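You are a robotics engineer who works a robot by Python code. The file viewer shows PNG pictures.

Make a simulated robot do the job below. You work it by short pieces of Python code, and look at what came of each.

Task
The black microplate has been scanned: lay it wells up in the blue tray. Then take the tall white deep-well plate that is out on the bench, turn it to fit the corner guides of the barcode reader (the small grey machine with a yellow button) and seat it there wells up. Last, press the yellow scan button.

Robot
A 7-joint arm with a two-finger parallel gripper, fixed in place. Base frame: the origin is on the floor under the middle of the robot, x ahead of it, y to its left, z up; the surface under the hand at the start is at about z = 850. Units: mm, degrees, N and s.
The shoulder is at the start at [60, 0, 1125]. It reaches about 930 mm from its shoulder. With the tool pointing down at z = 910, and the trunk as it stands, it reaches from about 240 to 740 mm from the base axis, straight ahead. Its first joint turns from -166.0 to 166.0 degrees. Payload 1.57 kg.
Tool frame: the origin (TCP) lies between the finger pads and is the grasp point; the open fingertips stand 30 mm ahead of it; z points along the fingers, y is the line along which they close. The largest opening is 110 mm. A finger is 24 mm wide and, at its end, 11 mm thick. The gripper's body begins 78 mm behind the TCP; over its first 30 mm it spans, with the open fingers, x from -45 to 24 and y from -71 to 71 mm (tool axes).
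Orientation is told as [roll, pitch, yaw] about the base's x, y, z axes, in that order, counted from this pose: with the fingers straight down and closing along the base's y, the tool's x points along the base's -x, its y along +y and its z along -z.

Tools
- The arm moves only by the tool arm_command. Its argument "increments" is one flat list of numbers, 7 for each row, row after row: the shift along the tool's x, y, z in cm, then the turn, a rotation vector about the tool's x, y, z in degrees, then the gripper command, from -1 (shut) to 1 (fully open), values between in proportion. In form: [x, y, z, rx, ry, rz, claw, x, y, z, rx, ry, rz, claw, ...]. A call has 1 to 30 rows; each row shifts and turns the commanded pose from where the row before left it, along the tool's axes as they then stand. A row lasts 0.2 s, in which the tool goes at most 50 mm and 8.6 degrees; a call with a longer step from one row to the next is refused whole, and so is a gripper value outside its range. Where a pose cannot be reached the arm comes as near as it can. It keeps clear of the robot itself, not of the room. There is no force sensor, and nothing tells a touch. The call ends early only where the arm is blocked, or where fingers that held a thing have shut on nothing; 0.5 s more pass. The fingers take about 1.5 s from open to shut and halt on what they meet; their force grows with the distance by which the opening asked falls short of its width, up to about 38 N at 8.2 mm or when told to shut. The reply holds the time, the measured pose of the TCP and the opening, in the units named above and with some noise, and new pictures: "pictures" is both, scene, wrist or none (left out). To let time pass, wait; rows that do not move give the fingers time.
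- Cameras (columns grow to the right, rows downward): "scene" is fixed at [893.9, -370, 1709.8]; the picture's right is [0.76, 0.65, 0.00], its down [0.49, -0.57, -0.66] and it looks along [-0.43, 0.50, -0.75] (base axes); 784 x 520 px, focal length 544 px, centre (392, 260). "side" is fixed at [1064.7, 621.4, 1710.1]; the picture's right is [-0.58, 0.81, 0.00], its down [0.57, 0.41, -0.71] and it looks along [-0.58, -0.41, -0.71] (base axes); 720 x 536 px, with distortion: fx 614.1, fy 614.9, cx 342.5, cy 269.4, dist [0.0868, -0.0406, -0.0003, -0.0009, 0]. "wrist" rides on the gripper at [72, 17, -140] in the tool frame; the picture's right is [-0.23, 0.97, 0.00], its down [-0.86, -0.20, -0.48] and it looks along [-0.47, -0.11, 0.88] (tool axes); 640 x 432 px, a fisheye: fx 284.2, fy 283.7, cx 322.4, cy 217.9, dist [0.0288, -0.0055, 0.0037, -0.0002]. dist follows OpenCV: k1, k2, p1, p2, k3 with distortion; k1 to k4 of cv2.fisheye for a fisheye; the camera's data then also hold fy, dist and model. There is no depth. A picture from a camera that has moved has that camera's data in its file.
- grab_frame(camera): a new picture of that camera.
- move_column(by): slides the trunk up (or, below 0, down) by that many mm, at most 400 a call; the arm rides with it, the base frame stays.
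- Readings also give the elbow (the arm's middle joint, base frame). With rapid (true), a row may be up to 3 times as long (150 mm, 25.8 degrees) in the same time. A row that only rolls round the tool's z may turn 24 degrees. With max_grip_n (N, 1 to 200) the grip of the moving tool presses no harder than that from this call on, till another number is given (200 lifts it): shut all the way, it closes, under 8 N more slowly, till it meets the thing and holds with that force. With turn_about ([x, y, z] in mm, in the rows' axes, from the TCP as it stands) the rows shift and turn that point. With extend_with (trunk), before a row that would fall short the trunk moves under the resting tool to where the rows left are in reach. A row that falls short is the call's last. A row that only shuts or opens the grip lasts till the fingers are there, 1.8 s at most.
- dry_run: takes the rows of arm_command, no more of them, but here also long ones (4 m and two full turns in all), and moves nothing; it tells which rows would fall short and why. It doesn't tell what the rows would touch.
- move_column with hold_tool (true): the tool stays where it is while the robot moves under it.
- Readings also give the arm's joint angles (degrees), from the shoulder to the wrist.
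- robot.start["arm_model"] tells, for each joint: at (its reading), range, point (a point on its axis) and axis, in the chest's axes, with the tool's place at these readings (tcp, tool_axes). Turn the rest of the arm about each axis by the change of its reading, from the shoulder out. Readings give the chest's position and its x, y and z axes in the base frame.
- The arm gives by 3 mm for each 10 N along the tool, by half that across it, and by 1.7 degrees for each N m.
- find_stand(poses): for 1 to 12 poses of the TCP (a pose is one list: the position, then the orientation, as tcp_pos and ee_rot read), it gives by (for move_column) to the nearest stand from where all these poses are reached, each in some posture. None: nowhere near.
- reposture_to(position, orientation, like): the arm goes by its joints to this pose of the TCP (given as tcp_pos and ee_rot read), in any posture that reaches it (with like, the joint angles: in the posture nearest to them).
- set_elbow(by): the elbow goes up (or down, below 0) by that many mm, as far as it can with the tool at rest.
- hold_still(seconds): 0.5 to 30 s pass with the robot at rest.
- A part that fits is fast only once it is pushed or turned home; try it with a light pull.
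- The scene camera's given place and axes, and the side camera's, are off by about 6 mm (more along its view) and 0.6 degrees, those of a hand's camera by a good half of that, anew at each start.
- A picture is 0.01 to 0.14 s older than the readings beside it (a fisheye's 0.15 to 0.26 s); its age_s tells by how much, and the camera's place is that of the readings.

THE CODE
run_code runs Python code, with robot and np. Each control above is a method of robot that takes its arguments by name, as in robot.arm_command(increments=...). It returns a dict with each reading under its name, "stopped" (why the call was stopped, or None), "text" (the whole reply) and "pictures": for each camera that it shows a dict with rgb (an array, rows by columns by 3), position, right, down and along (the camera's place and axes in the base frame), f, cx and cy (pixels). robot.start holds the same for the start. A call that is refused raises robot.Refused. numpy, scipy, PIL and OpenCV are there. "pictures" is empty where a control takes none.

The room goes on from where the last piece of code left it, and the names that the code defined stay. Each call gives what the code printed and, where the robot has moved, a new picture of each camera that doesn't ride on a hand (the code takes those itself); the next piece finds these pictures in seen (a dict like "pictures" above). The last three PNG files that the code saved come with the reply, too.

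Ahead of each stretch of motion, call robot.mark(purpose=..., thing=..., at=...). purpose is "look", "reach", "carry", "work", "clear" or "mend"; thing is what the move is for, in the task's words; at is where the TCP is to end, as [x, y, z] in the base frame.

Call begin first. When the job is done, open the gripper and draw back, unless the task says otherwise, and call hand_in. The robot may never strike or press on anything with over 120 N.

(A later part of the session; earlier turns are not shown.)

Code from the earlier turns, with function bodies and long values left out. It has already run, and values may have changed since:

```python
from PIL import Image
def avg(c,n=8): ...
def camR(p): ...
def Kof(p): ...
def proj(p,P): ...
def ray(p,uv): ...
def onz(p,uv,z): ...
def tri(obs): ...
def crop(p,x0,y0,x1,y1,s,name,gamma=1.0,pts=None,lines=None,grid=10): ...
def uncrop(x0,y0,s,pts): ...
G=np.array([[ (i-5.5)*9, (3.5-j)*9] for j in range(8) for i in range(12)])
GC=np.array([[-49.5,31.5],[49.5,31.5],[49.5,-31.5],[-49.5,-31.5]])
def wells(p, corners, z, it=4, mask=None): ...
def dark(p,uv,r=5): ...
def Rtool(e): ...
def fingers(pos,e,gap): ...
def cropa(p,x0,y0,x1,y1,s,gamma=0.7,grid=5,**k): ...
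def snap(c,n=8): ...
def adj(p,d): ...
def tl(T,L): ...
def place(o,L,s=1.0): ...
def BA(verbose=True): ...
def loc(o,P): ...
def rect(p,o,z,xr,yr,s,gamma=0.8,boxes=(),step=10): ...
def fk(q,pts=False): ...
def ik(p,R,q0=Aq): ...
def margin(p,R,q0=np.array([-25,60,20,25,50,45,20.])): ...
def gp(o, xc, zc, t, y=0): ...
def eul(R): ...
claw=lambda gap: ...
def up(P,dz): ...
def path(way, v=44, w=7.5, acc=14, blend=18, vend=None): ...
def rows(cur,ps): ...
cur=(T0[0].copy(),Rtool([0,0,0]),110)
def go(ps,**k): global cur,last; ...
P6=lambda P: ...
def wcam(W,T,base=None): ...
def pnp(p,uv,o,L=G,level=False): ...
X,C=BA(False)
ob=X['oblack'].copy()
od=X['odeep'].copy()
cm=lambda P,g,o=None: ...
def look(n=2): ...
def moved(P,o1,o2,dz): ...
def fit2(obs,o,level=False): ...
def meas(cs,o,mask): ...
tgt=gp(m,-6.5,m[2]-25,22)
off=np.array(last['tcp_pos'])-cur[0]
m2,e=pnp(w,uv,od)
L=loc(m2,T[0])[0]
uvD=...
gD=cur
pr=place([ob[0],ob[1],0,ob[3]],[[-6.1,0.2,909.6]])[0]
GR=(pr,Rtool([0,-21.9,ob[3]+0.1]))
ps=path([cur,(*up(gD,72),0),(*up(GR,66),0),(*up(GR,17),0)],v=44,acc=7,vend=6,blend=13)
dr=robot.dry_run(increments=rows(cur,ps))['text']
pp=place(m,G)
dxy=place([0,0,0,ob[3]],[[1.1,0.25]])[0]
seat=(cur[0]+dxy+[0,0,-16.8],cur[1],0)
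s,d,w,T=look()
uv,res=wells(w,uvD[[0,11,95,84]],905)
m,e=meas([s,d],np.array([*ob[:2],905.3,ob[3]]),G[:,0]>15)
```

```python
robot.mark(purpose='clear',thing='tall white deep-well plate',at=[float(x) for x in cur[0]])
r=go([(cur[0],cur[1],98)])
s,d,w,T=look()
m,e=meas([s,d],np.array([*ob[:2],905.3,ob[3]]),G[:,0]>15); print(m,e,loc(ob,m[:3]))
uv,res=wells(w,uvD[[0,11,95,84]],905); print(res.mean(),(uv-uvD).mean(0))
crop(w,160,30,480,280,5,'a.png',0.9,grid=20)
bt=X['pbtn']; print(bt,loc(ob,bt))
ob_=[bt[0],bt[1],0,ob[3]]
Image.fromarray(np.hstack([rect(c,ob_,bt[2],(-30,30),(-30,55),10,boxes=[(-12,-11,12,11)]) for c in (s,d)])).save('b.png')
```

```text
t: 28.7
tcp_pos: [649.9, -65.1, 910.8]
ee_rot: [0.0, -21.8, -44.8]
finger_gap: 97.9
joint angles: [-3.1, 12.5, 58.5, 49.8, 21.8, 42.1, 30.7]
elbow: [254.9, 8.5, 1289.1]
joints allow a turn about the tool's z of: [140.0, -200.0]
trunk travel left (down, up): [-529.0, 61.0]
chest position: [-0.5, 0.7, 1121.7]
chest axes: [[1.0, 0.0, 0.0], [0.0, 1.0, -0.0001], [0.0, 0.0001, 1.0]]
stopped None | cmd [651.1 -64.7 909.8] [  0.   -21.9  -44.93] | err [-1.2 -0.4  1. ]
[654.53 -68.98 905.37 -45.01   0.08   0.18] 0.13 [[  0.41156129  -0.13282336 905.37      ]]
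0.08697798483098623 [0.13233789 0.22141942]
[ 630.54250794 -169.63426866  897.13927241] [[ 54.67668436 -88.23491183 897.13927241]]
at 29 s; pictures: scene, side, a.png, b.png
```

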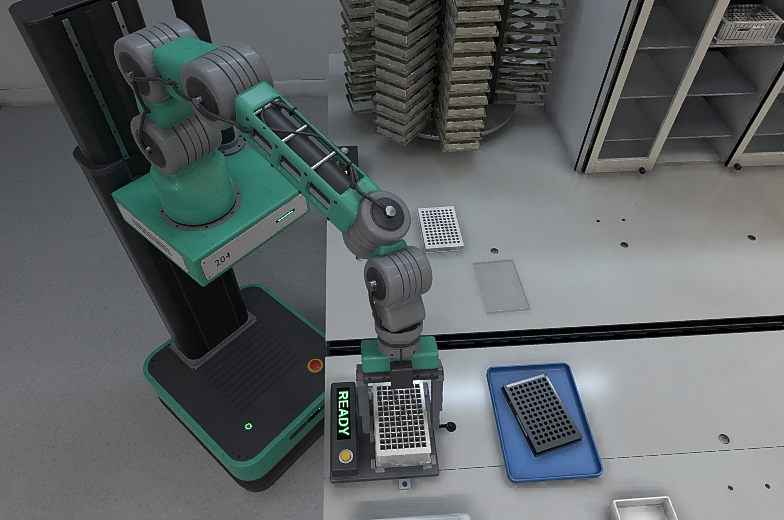

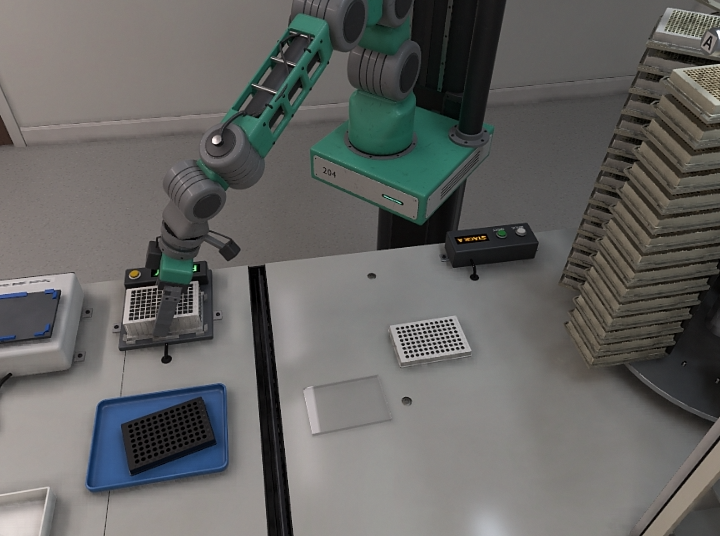

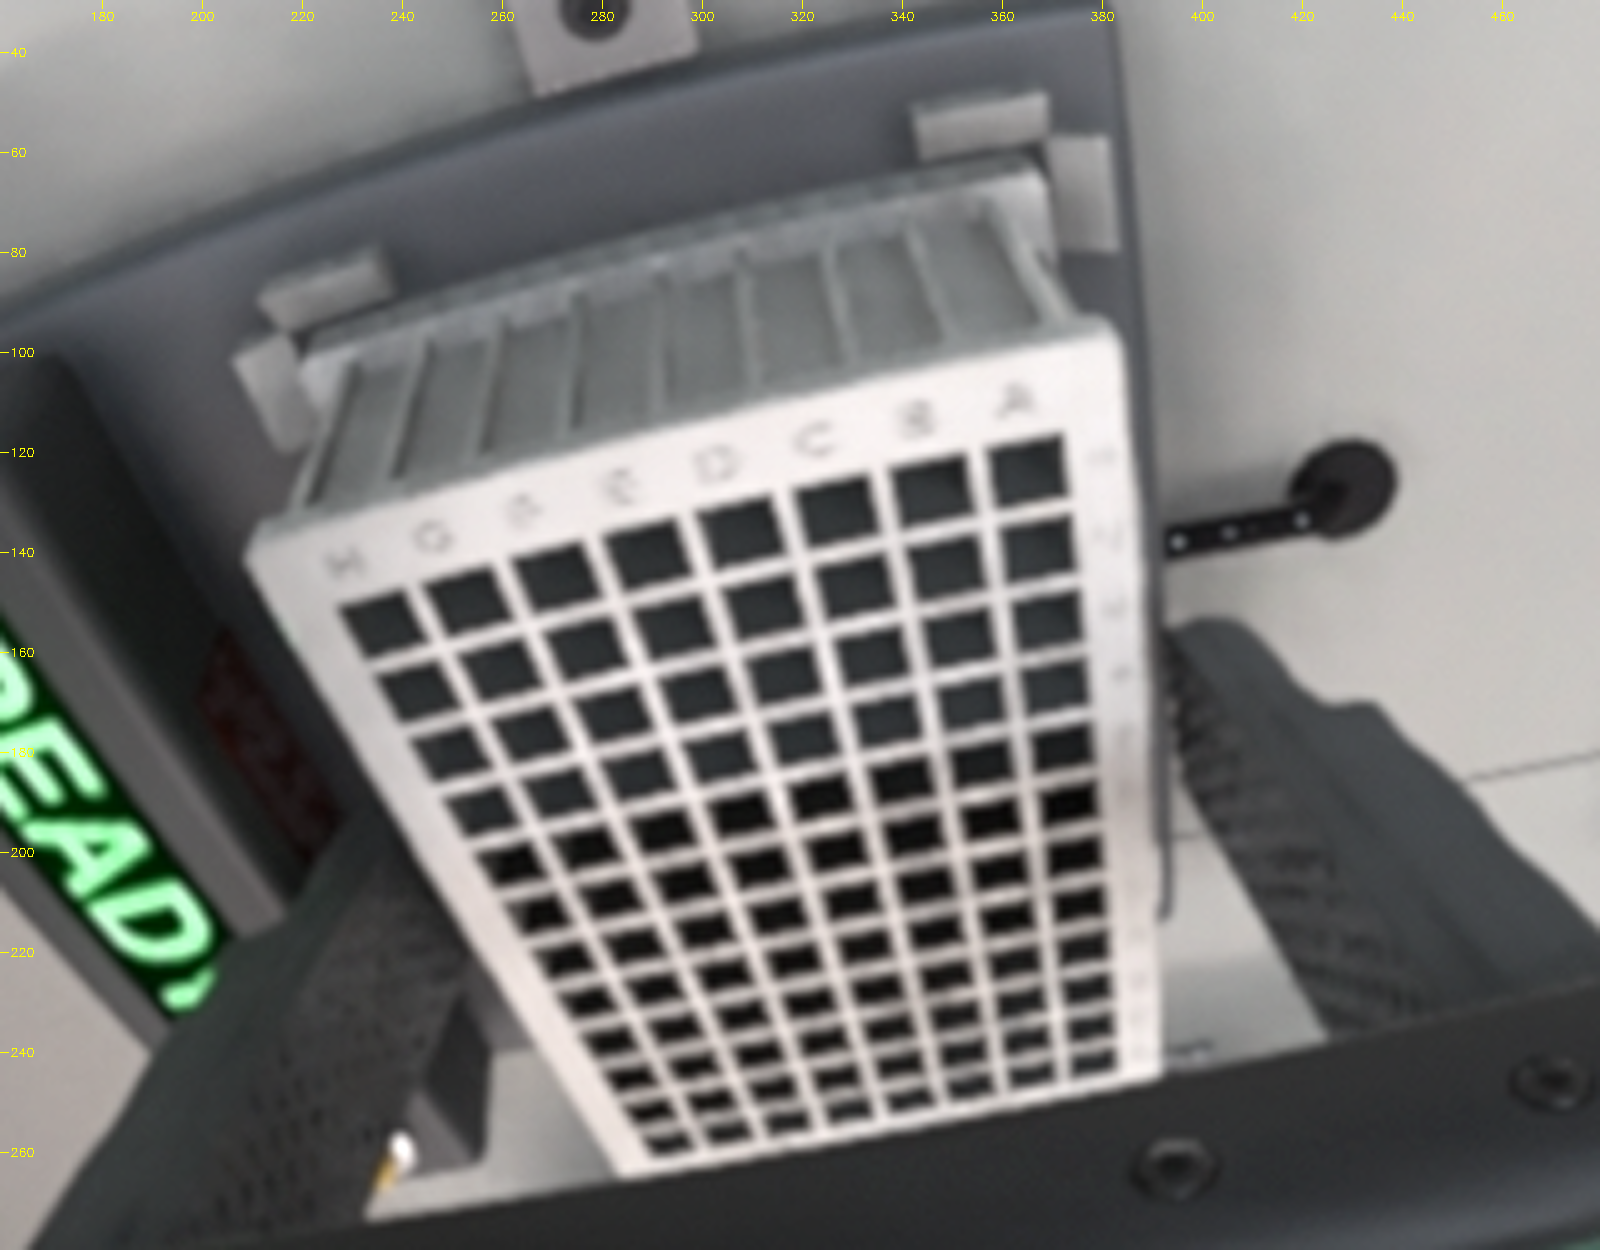

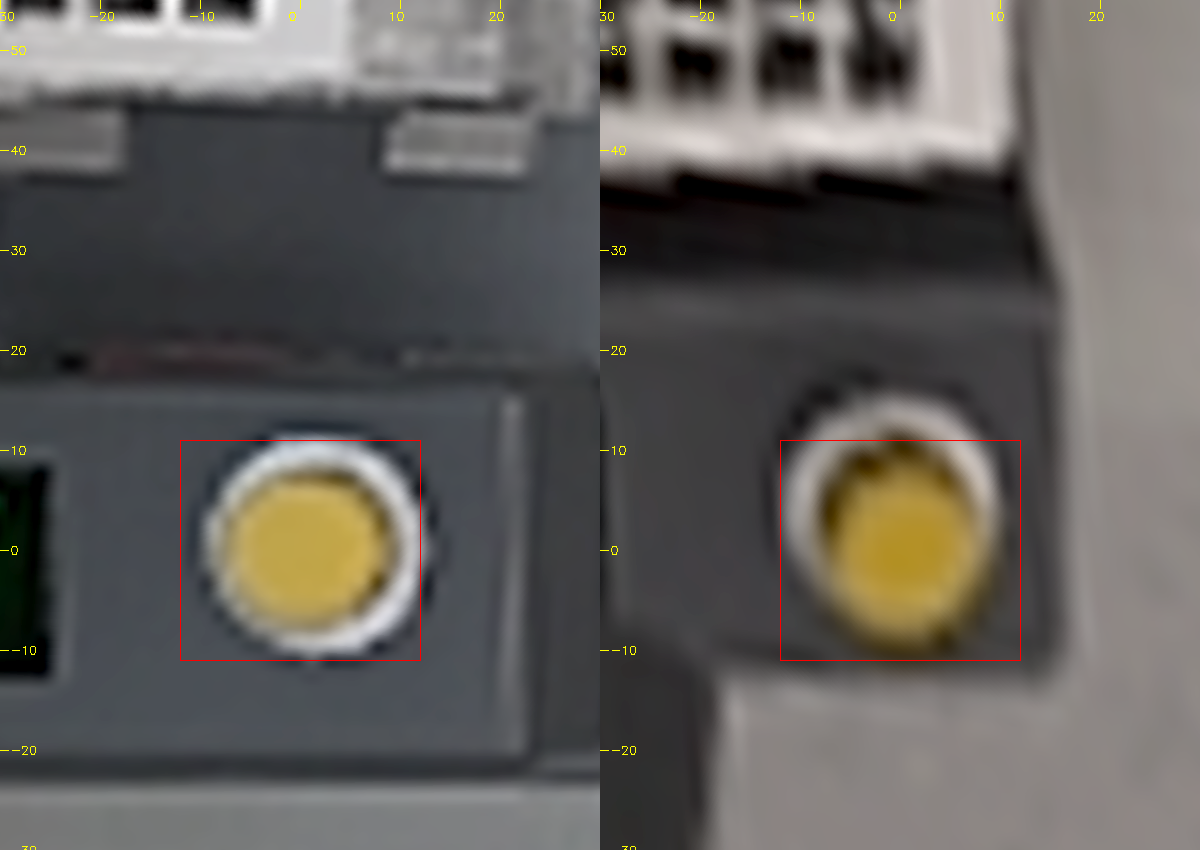

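```python
Rb=Rtool([0,0,ob[3]]); PB=(np.array([bt[0],bt[1],bt[2]+30]),Rb)
ps=path([cur,(*up(cur,44),98),(*up(cur,58),90),(*up(PB,42),0),(*up(PB,18),0)],v=28,acc=8,vend=5,blend=9)
print([np.r_[loc(ob,p[0])[0],p[2]].round(0).tolist() for p in ps]); dr=robot.dry_run(increments=rows(cur,ps))['text']; print(dr)
assert 'every row' in dr
robot.mark(purpose='reach',thing='yellow scan button',at=[float(x) for x in PB[0]])
r=go(ps)
s,d,w,T=look()
F=fingers(T[0],T[1],r['finger_gap'])
print('button by wrist', proj(w,bt))
crop(w,200,60,480,280,5,'a.png',0.9,grid=20,pts=proj(w,[bt,[T[0][0],T[0][1],bt[2]]]))
Image.fromarray(np.hstack([cropa(s,305,360,445,490,7,grid=10,gamma=0.9,lines=[proj(s,f) for f in F]),cropa(d,90,220,215,350,7,grid=10,gamma=0.8,lines=[proj(d,f) for f in F])])).save('b.png')
```

```text
[[-5.0, 0.0, 914.0, 98.0], [-5.0, 0.0, 925.0, 98.0], [-5.0, 0.0, 942.0, 98.0], [-3.0, -2.0, 964.0, 90.0], [9.0, -20.0, 968.0, 69.0], [23.0, -42.0, 968.0, 47.0], [37.0, -62.0, 969.0, 27.0], [48.0, -78.0, 969.0, 11.0], [53.0, -86.0, 964.0, 2.0], [55.0, -88.0, 954.0, 0.0], [55.0, -88.0, 948.0, 0.0], [55.0, -88.0, 945.0, 0.0]]
every row is in reach
t: 31.6
tcp_pos: [630.2, -169.2, 945.8]
ee_rot: [0.0, 0.0, -45.0]
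finger_gap: 37.9
joint angles: [16.5, 27.7, 43.4, 38.3, 0.0, 70.6, 28.5]
elbow: [282.8, -68.5, 1275.1]
joints allow a turn about the tool's z of: [140.0, -200.0]
trunk travel left (down, up): [-529.0, 61.0]
chest position: [-0.3, 0.5, 1121.7]
chest axes: [[1.0, 0.0, -0.0002], [0.0, 1.0, 0.0001], [0.0002, -0.0001, 1.0]]
stopped None | cmd [ 630.5 -169.6  945.1] [  0.     0.   -45.03] | err [-0.3  0.4  0.7]
button by wrist [[320.23707717 176.89943841]]
at 32 s; pictures: scene, side, a.png, b.png
```

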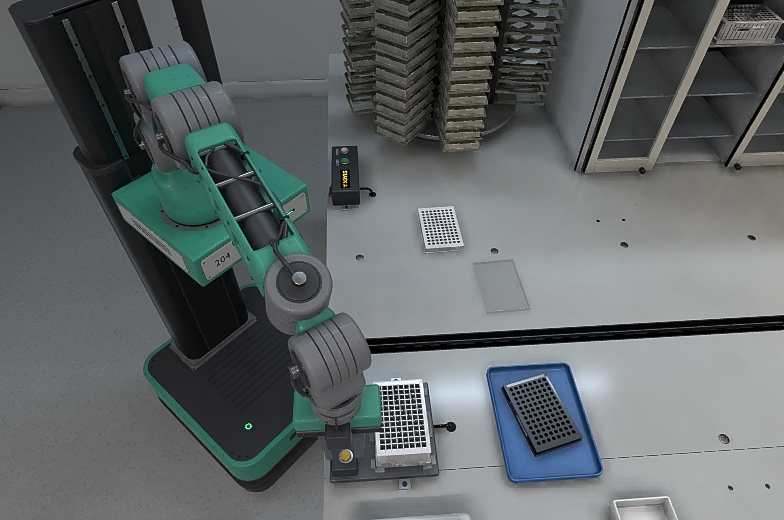

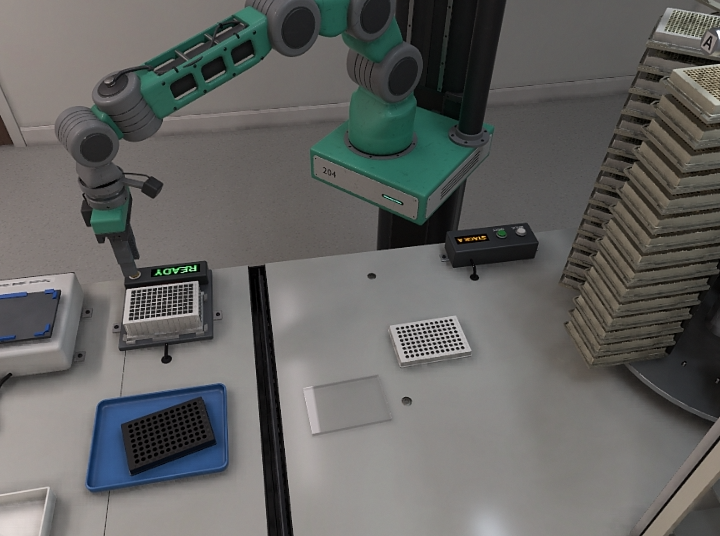

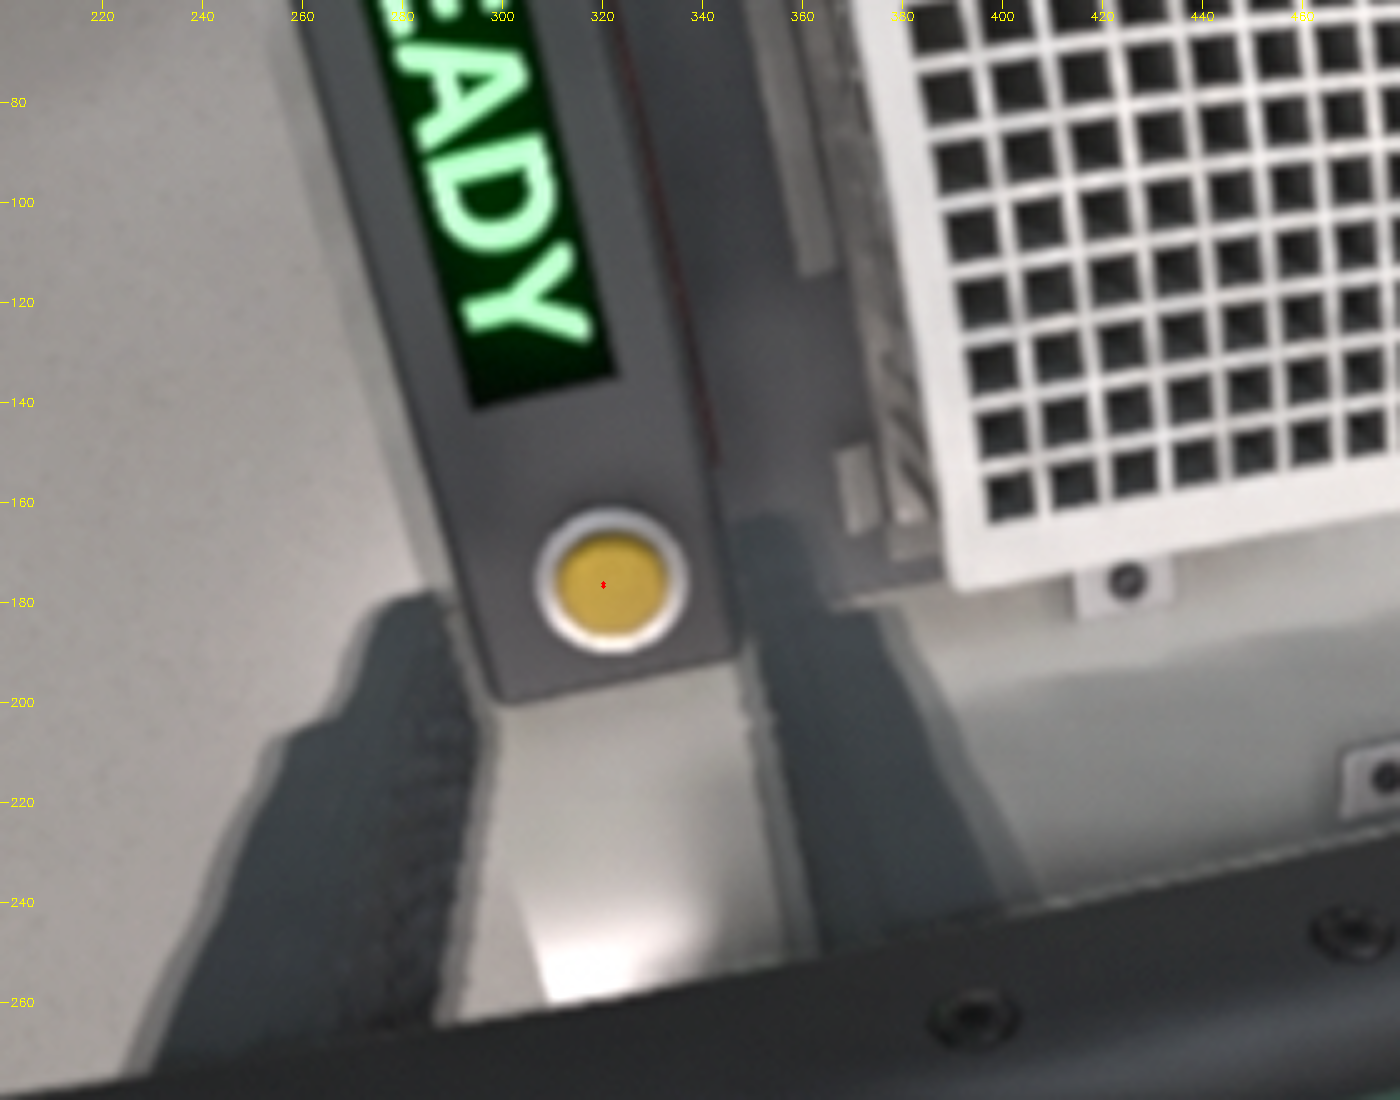

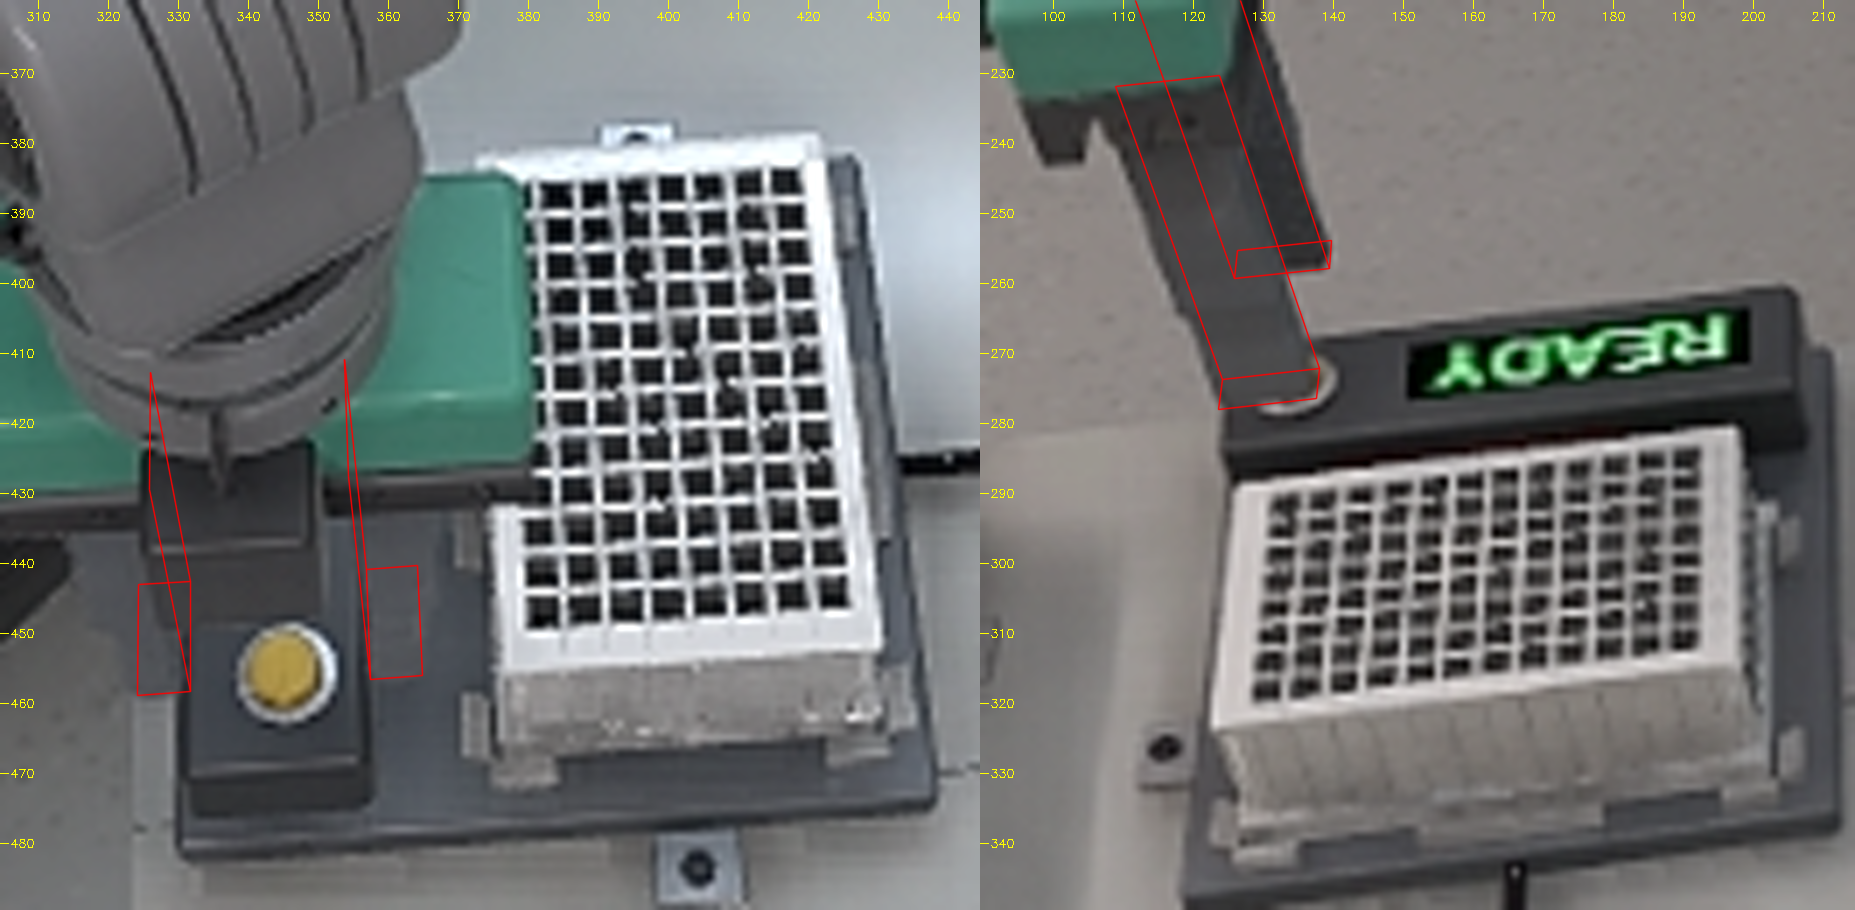

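```python
r=go([(cur[0],cur[1],0)])
s,d,w,T=look(1)
m,e=meas([s,d],np.array([*ob[:2],905.3,ob[3]]),G[:,1]>-25); print(m,e,loc(ob,m[:3]))
crop(w,200,0,480,280,4,'a.png',0.9,grid=20)
```

```text
t: 33.1
tcp_pos: [630.2, -168.9, 945.5]
ee_rot: [-0.1, -0.1, -44.8]
finger_gap: 0.0
joint angles: [16.5, 27.7, 43.5, 38.3, 0.1, 70.5, 28.4]
elbow: [282.8, -68.5, 1275.1]
joints allow a turn about the tool's z of: [140.0, -200.0]
trunk travel left (down, up): [-529.0, 61.0]
chest position: [-0.4, 0.6, 1121.7]
chest axes: [[1.0, 0.0, 0.0], [0.0, 1.0, 0.0], [0.0, 0.0, 1.0]]
stopped None | cmd [ 630.5 -169.6  945.1] [  0.     0.   -45.03] | err [-0.3  0.7  0.4]
[654.55 -68.97 905.43 -45.04  -0.06   0.14] 0.12 [[  0.41861947  -0.11160587 905.43      ]]
at 33 s; pictures: scene, side, a.png
```

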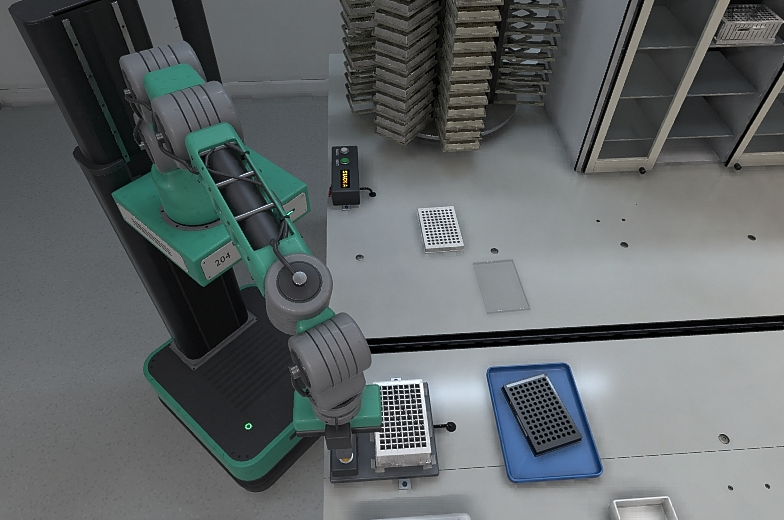

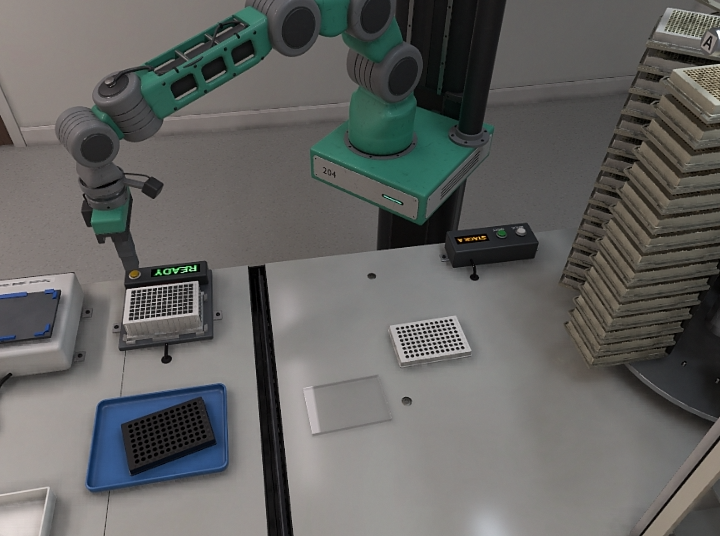

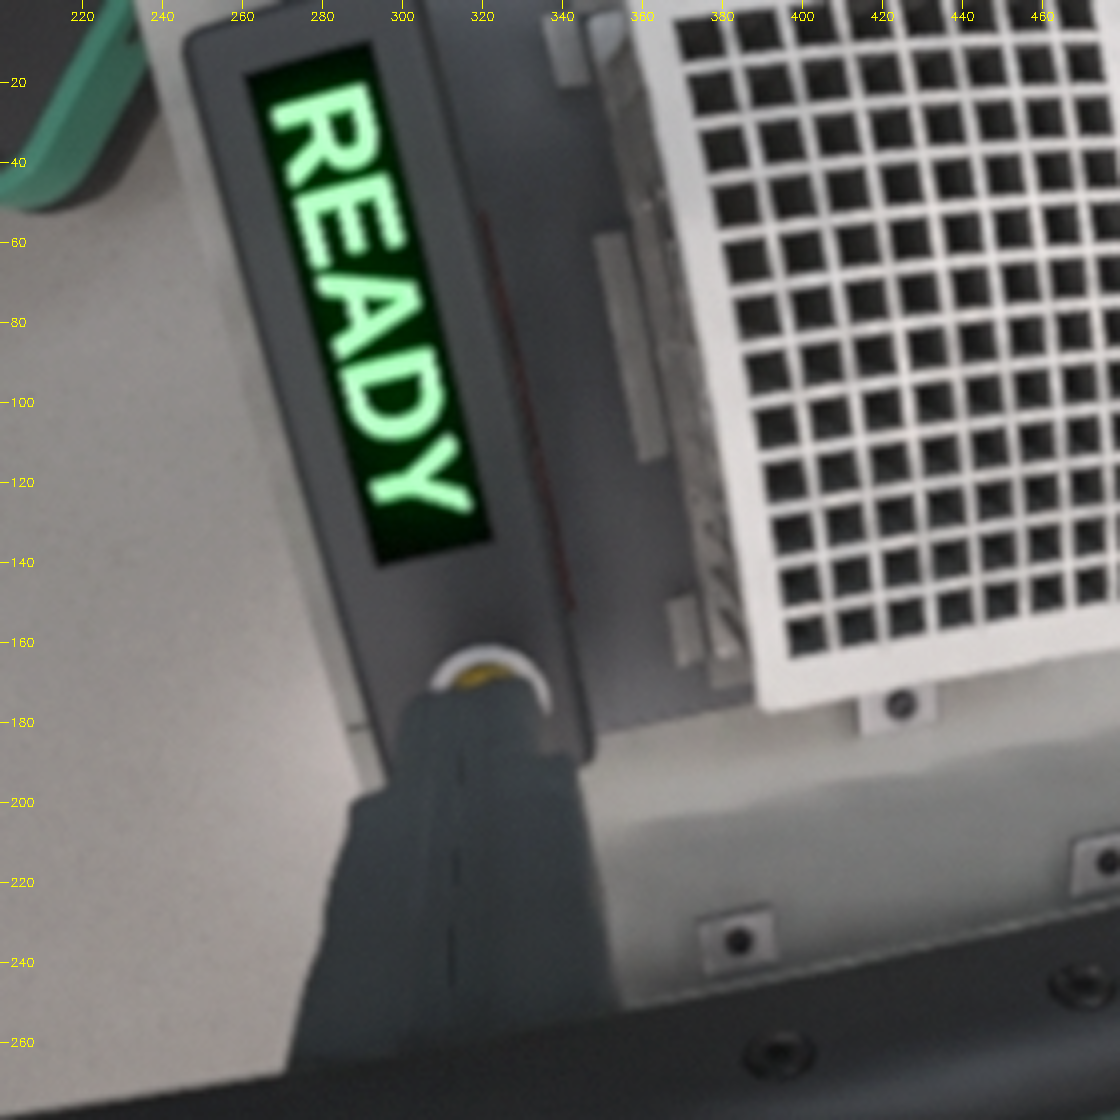

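```python
pr=(PB[0]+[0.5,0.5,-7.5],Rb,0)
robot.mark(purpose='work',thing='yellow scan button',at=[float(x) for x in pr[0]])
r=go(path([cur,pr],v=9,acc=5,vend=2))
s,d,w,T=look(1)
crop(w,200,0,480,280,4,'a.png',0.9,grid=20)
crop(d,90,220,225,350,7,'b.png',0.8)
```

```text
t: 34.5
tcp_pos: [630.6, -170.2, 925.0]
ee_rot: [0.1, -0.3, -45.0]
finger_gap: 0.0
joint angles: [16.5, 29.3, 43.9, 38.2, 0.0, 68.5, 28.4]
elbow: [288.6, -69.1, 1268.5]
joints allow a turn about the tool's z of: [140.0, -200.0]
trunk travel left (down, up): [-529.0, 61.0]
chest position: [0.2, -0.5, 1121.3]
chest axes: [[1.0, 0.0, 0.0007], [0.0, 1.0, -0.0002], [-0.0007, 0.0002, 1.0]]
stopped None | cmd [ 631.  -169.1  919.6] [  0.     0.   -45.03] | err [-0.4 -1.1  5.4]
at 35 s; pictures: scene, side, a.png, b.png
```

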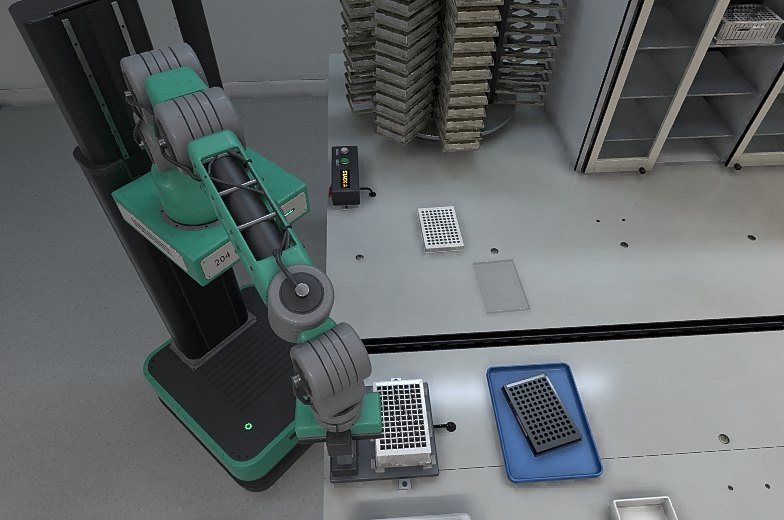

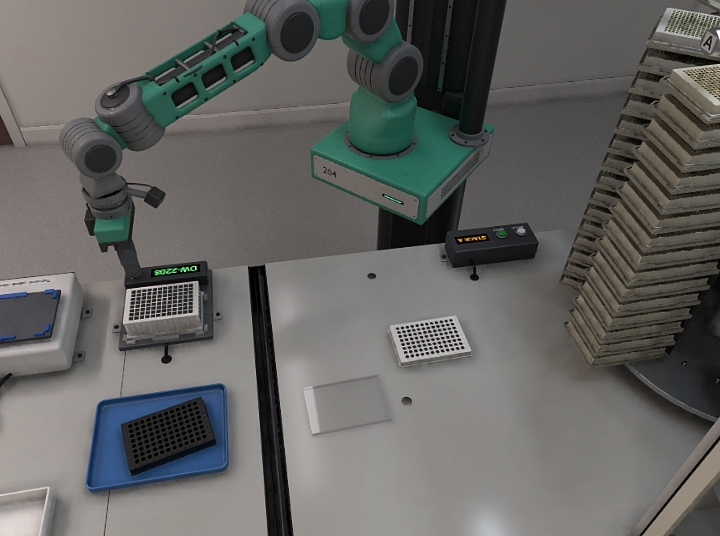

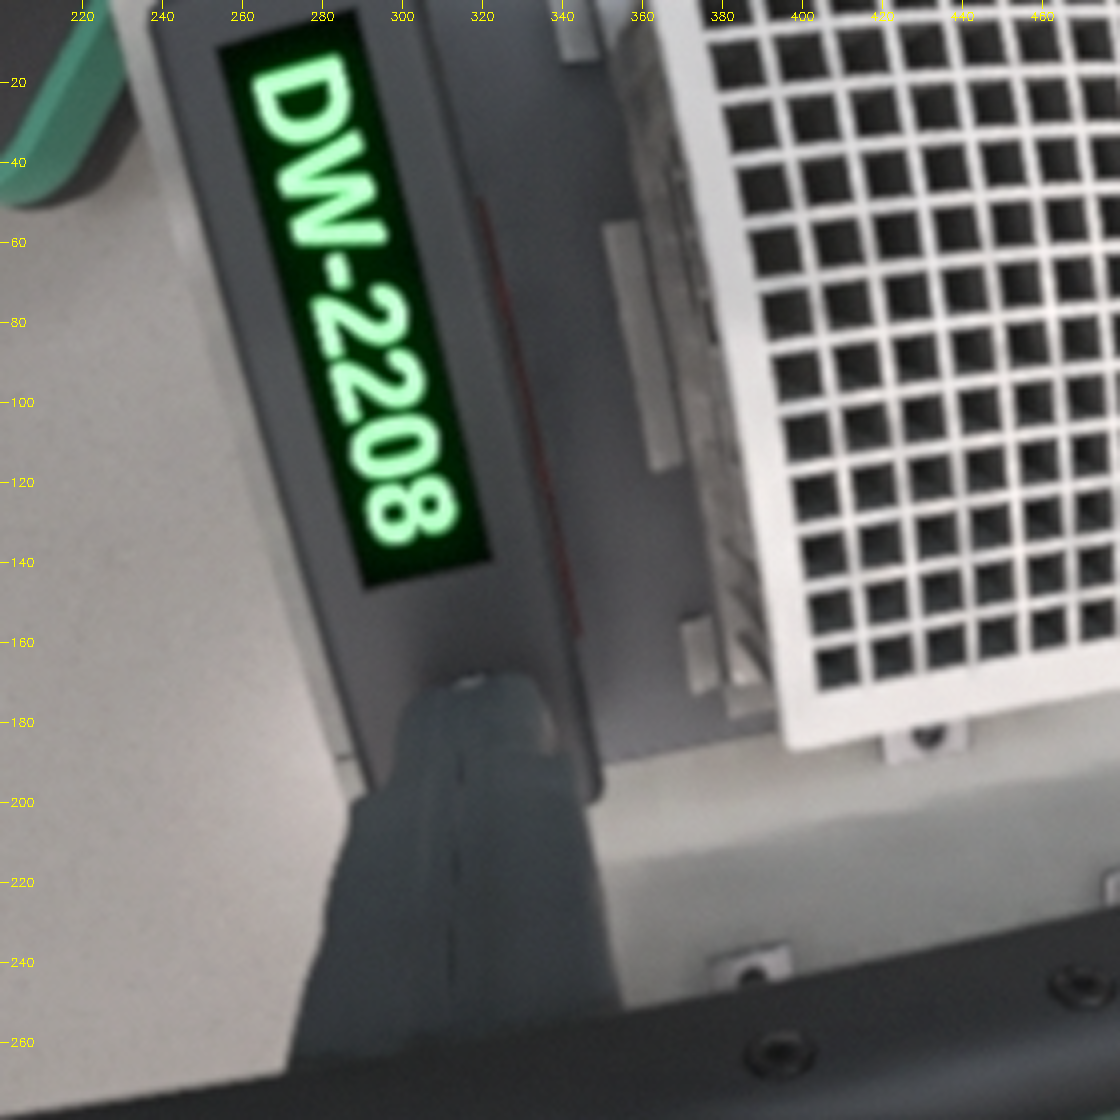

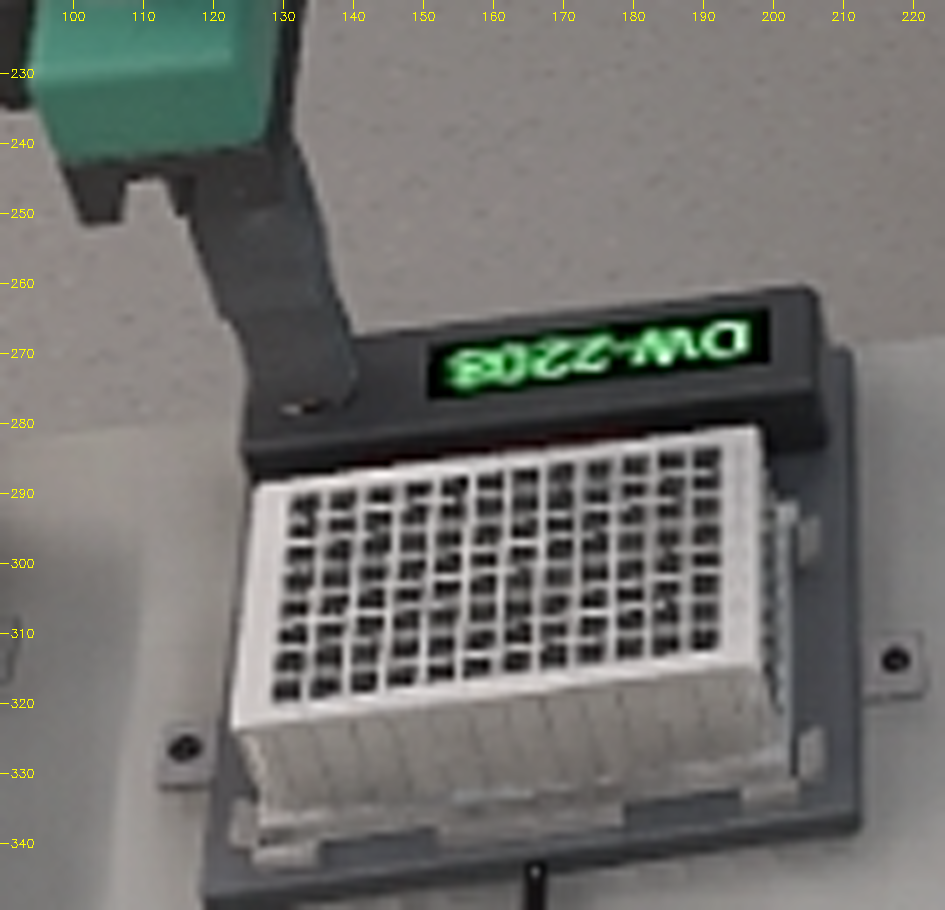

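```python
end=(np.array([570.,-175,1060]),Rb,110)
ps=path([cur,(*up(cur,50),0),(cur[0]+[-25,-2,90],Rb,110),end],v=32,acc=10,blend=8)
dr=robot.dry_run(increments=rows(cur,ps))['text']; print(dr); assert 'every row' in dr
robot.mark(purpose='clear',thing='yellow scan button',at=[float(x) for x in end[0]])
r=go(ps,max_grip_n=200)
if r['finger_gap']<105: last=robot.hold_still(seconds=0.8); print(last['finger_gap'])
s,d,w,T=look(1)
print('deep',meas([s,d],np.array([*ob[:2],905.3,ob[3]]),G[:,1]>-99),'nest',ob)
print('black',meas([s,d],np.array([814.5,106.7,867.6,-31.3]),G[:,1]>-99))
print('white',meas([s,d],X['owhite'],G[:,1]>-99),X['owhite'])
crop(s,315,345,615,500,5,'a.png',0.9,grid=0)
crop(d,70,250,250,500,4,'b.png',0.8,grid=0)
```

```text
every row is in reach
t: 36.8
tcp_pos: [567.9, -174.5, 1060.3]
ee_rot: [0.0, -0.3, -45.0]
finger_gap: 109.8
joint angles: [18.8, 7.7, 44.3, 49.4, 0.3, 78.4, 25.8]
elbow: [219.6, -55.7, 1335.7]
joints allow a turn about the tool's z of: [140.0, -190.0]
trunk travel left (down, up): [-529.0, 61.0]
chest position: [-2.6, 0.5, 1117.3]
chest axes: [[1.0, 0.0, 0.0], [0.0, 1.0, 0.0], [0.0, 0.0, 1.0]]
stopped None | cmd [ 570. -175. 1060.] [  0.     0.   -45.03] | err [-2.1  0.5  0.3]
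deep (array([654.57, -68.97, 905.4 , -45.03,   0.06,   0.11]), np.float64(0.12)) nest [654.33313638 -68.59494227 876.00287735 -45.03480291]
black (array([814.52, 106.7 , 867.6 , -31.28,  -0.06,   0.  ]), np.float64(0.09))
white (array([421.57, 341.66, 863.5 , -43.05,  -0.  ,  -0.08]), np.float64(0.07)) [421.56277534 341.6669177  863.48876497 -43.05187968]
at 37 s; pictures: scene, side, a.png, b.png
```

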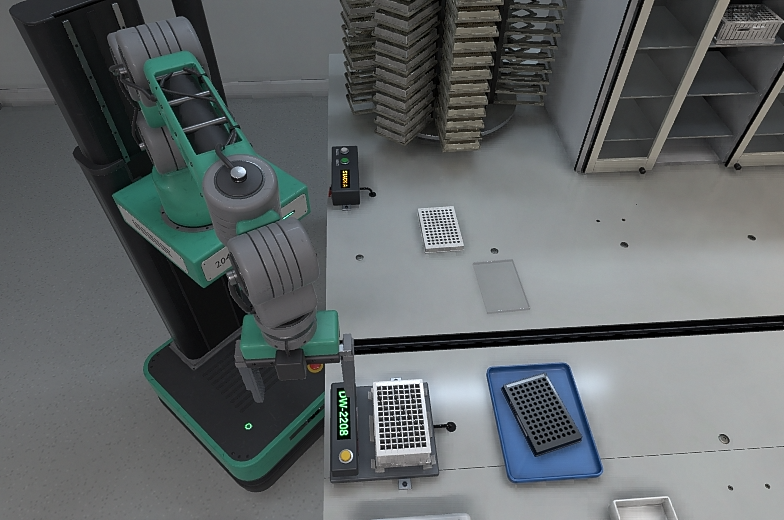

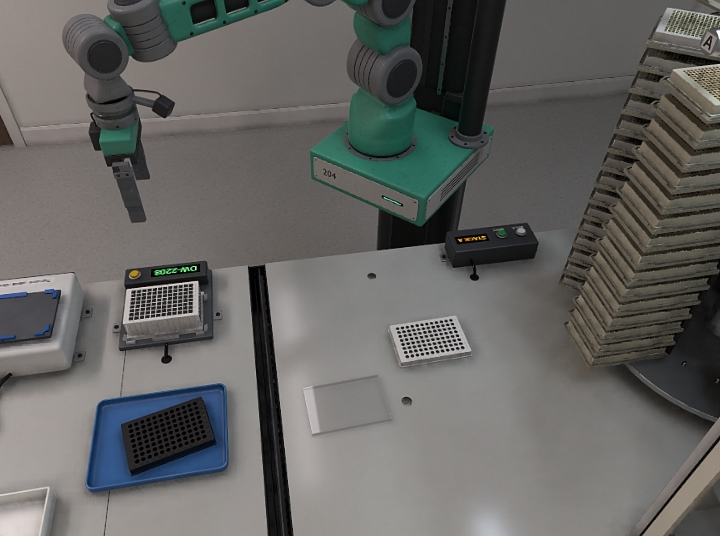

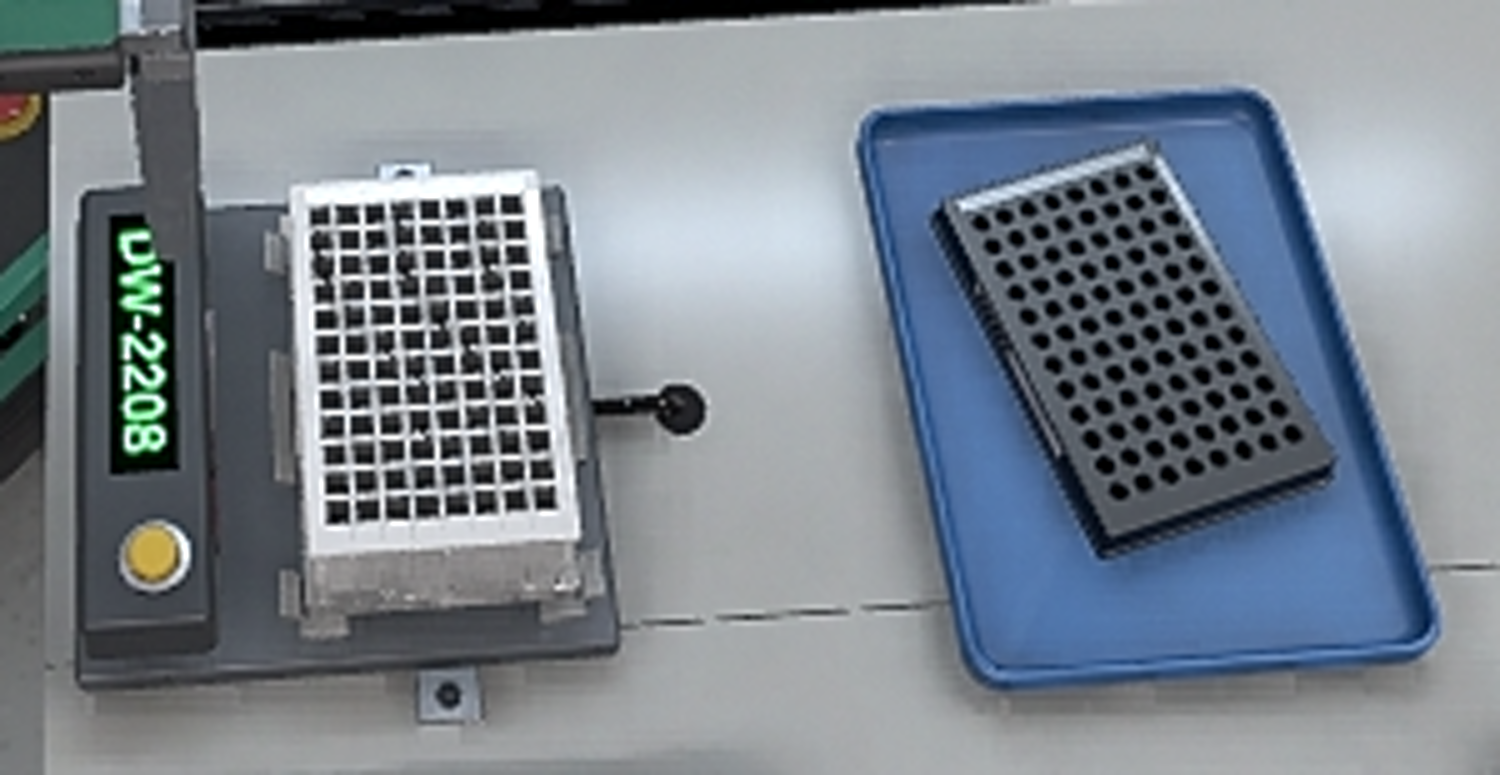

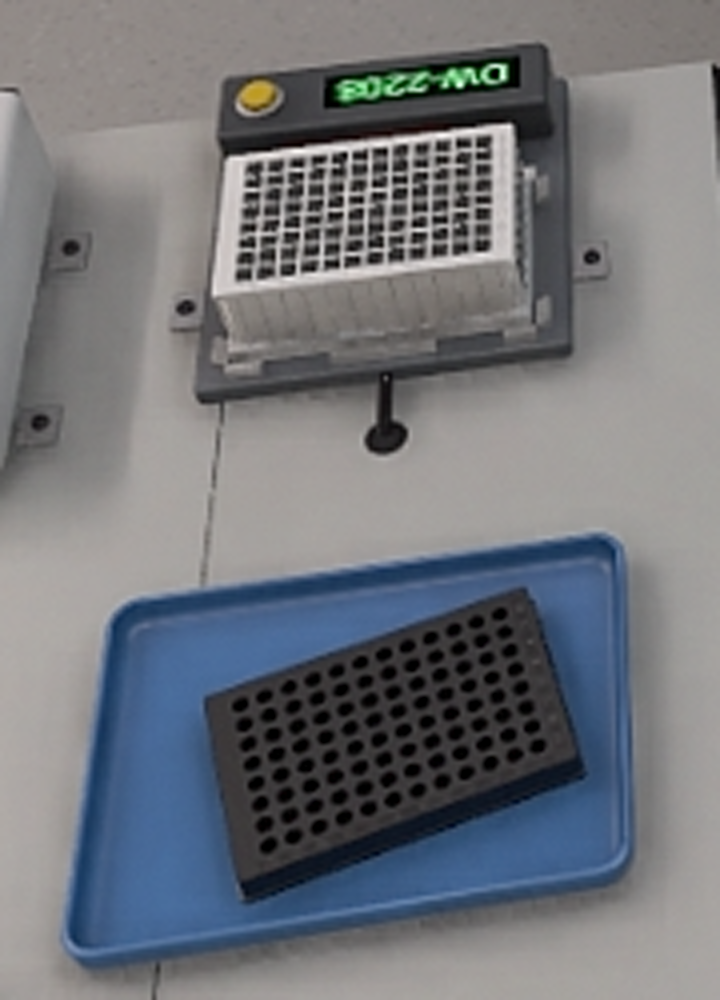

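Request:
hand_in()

```text
Handed in.
```

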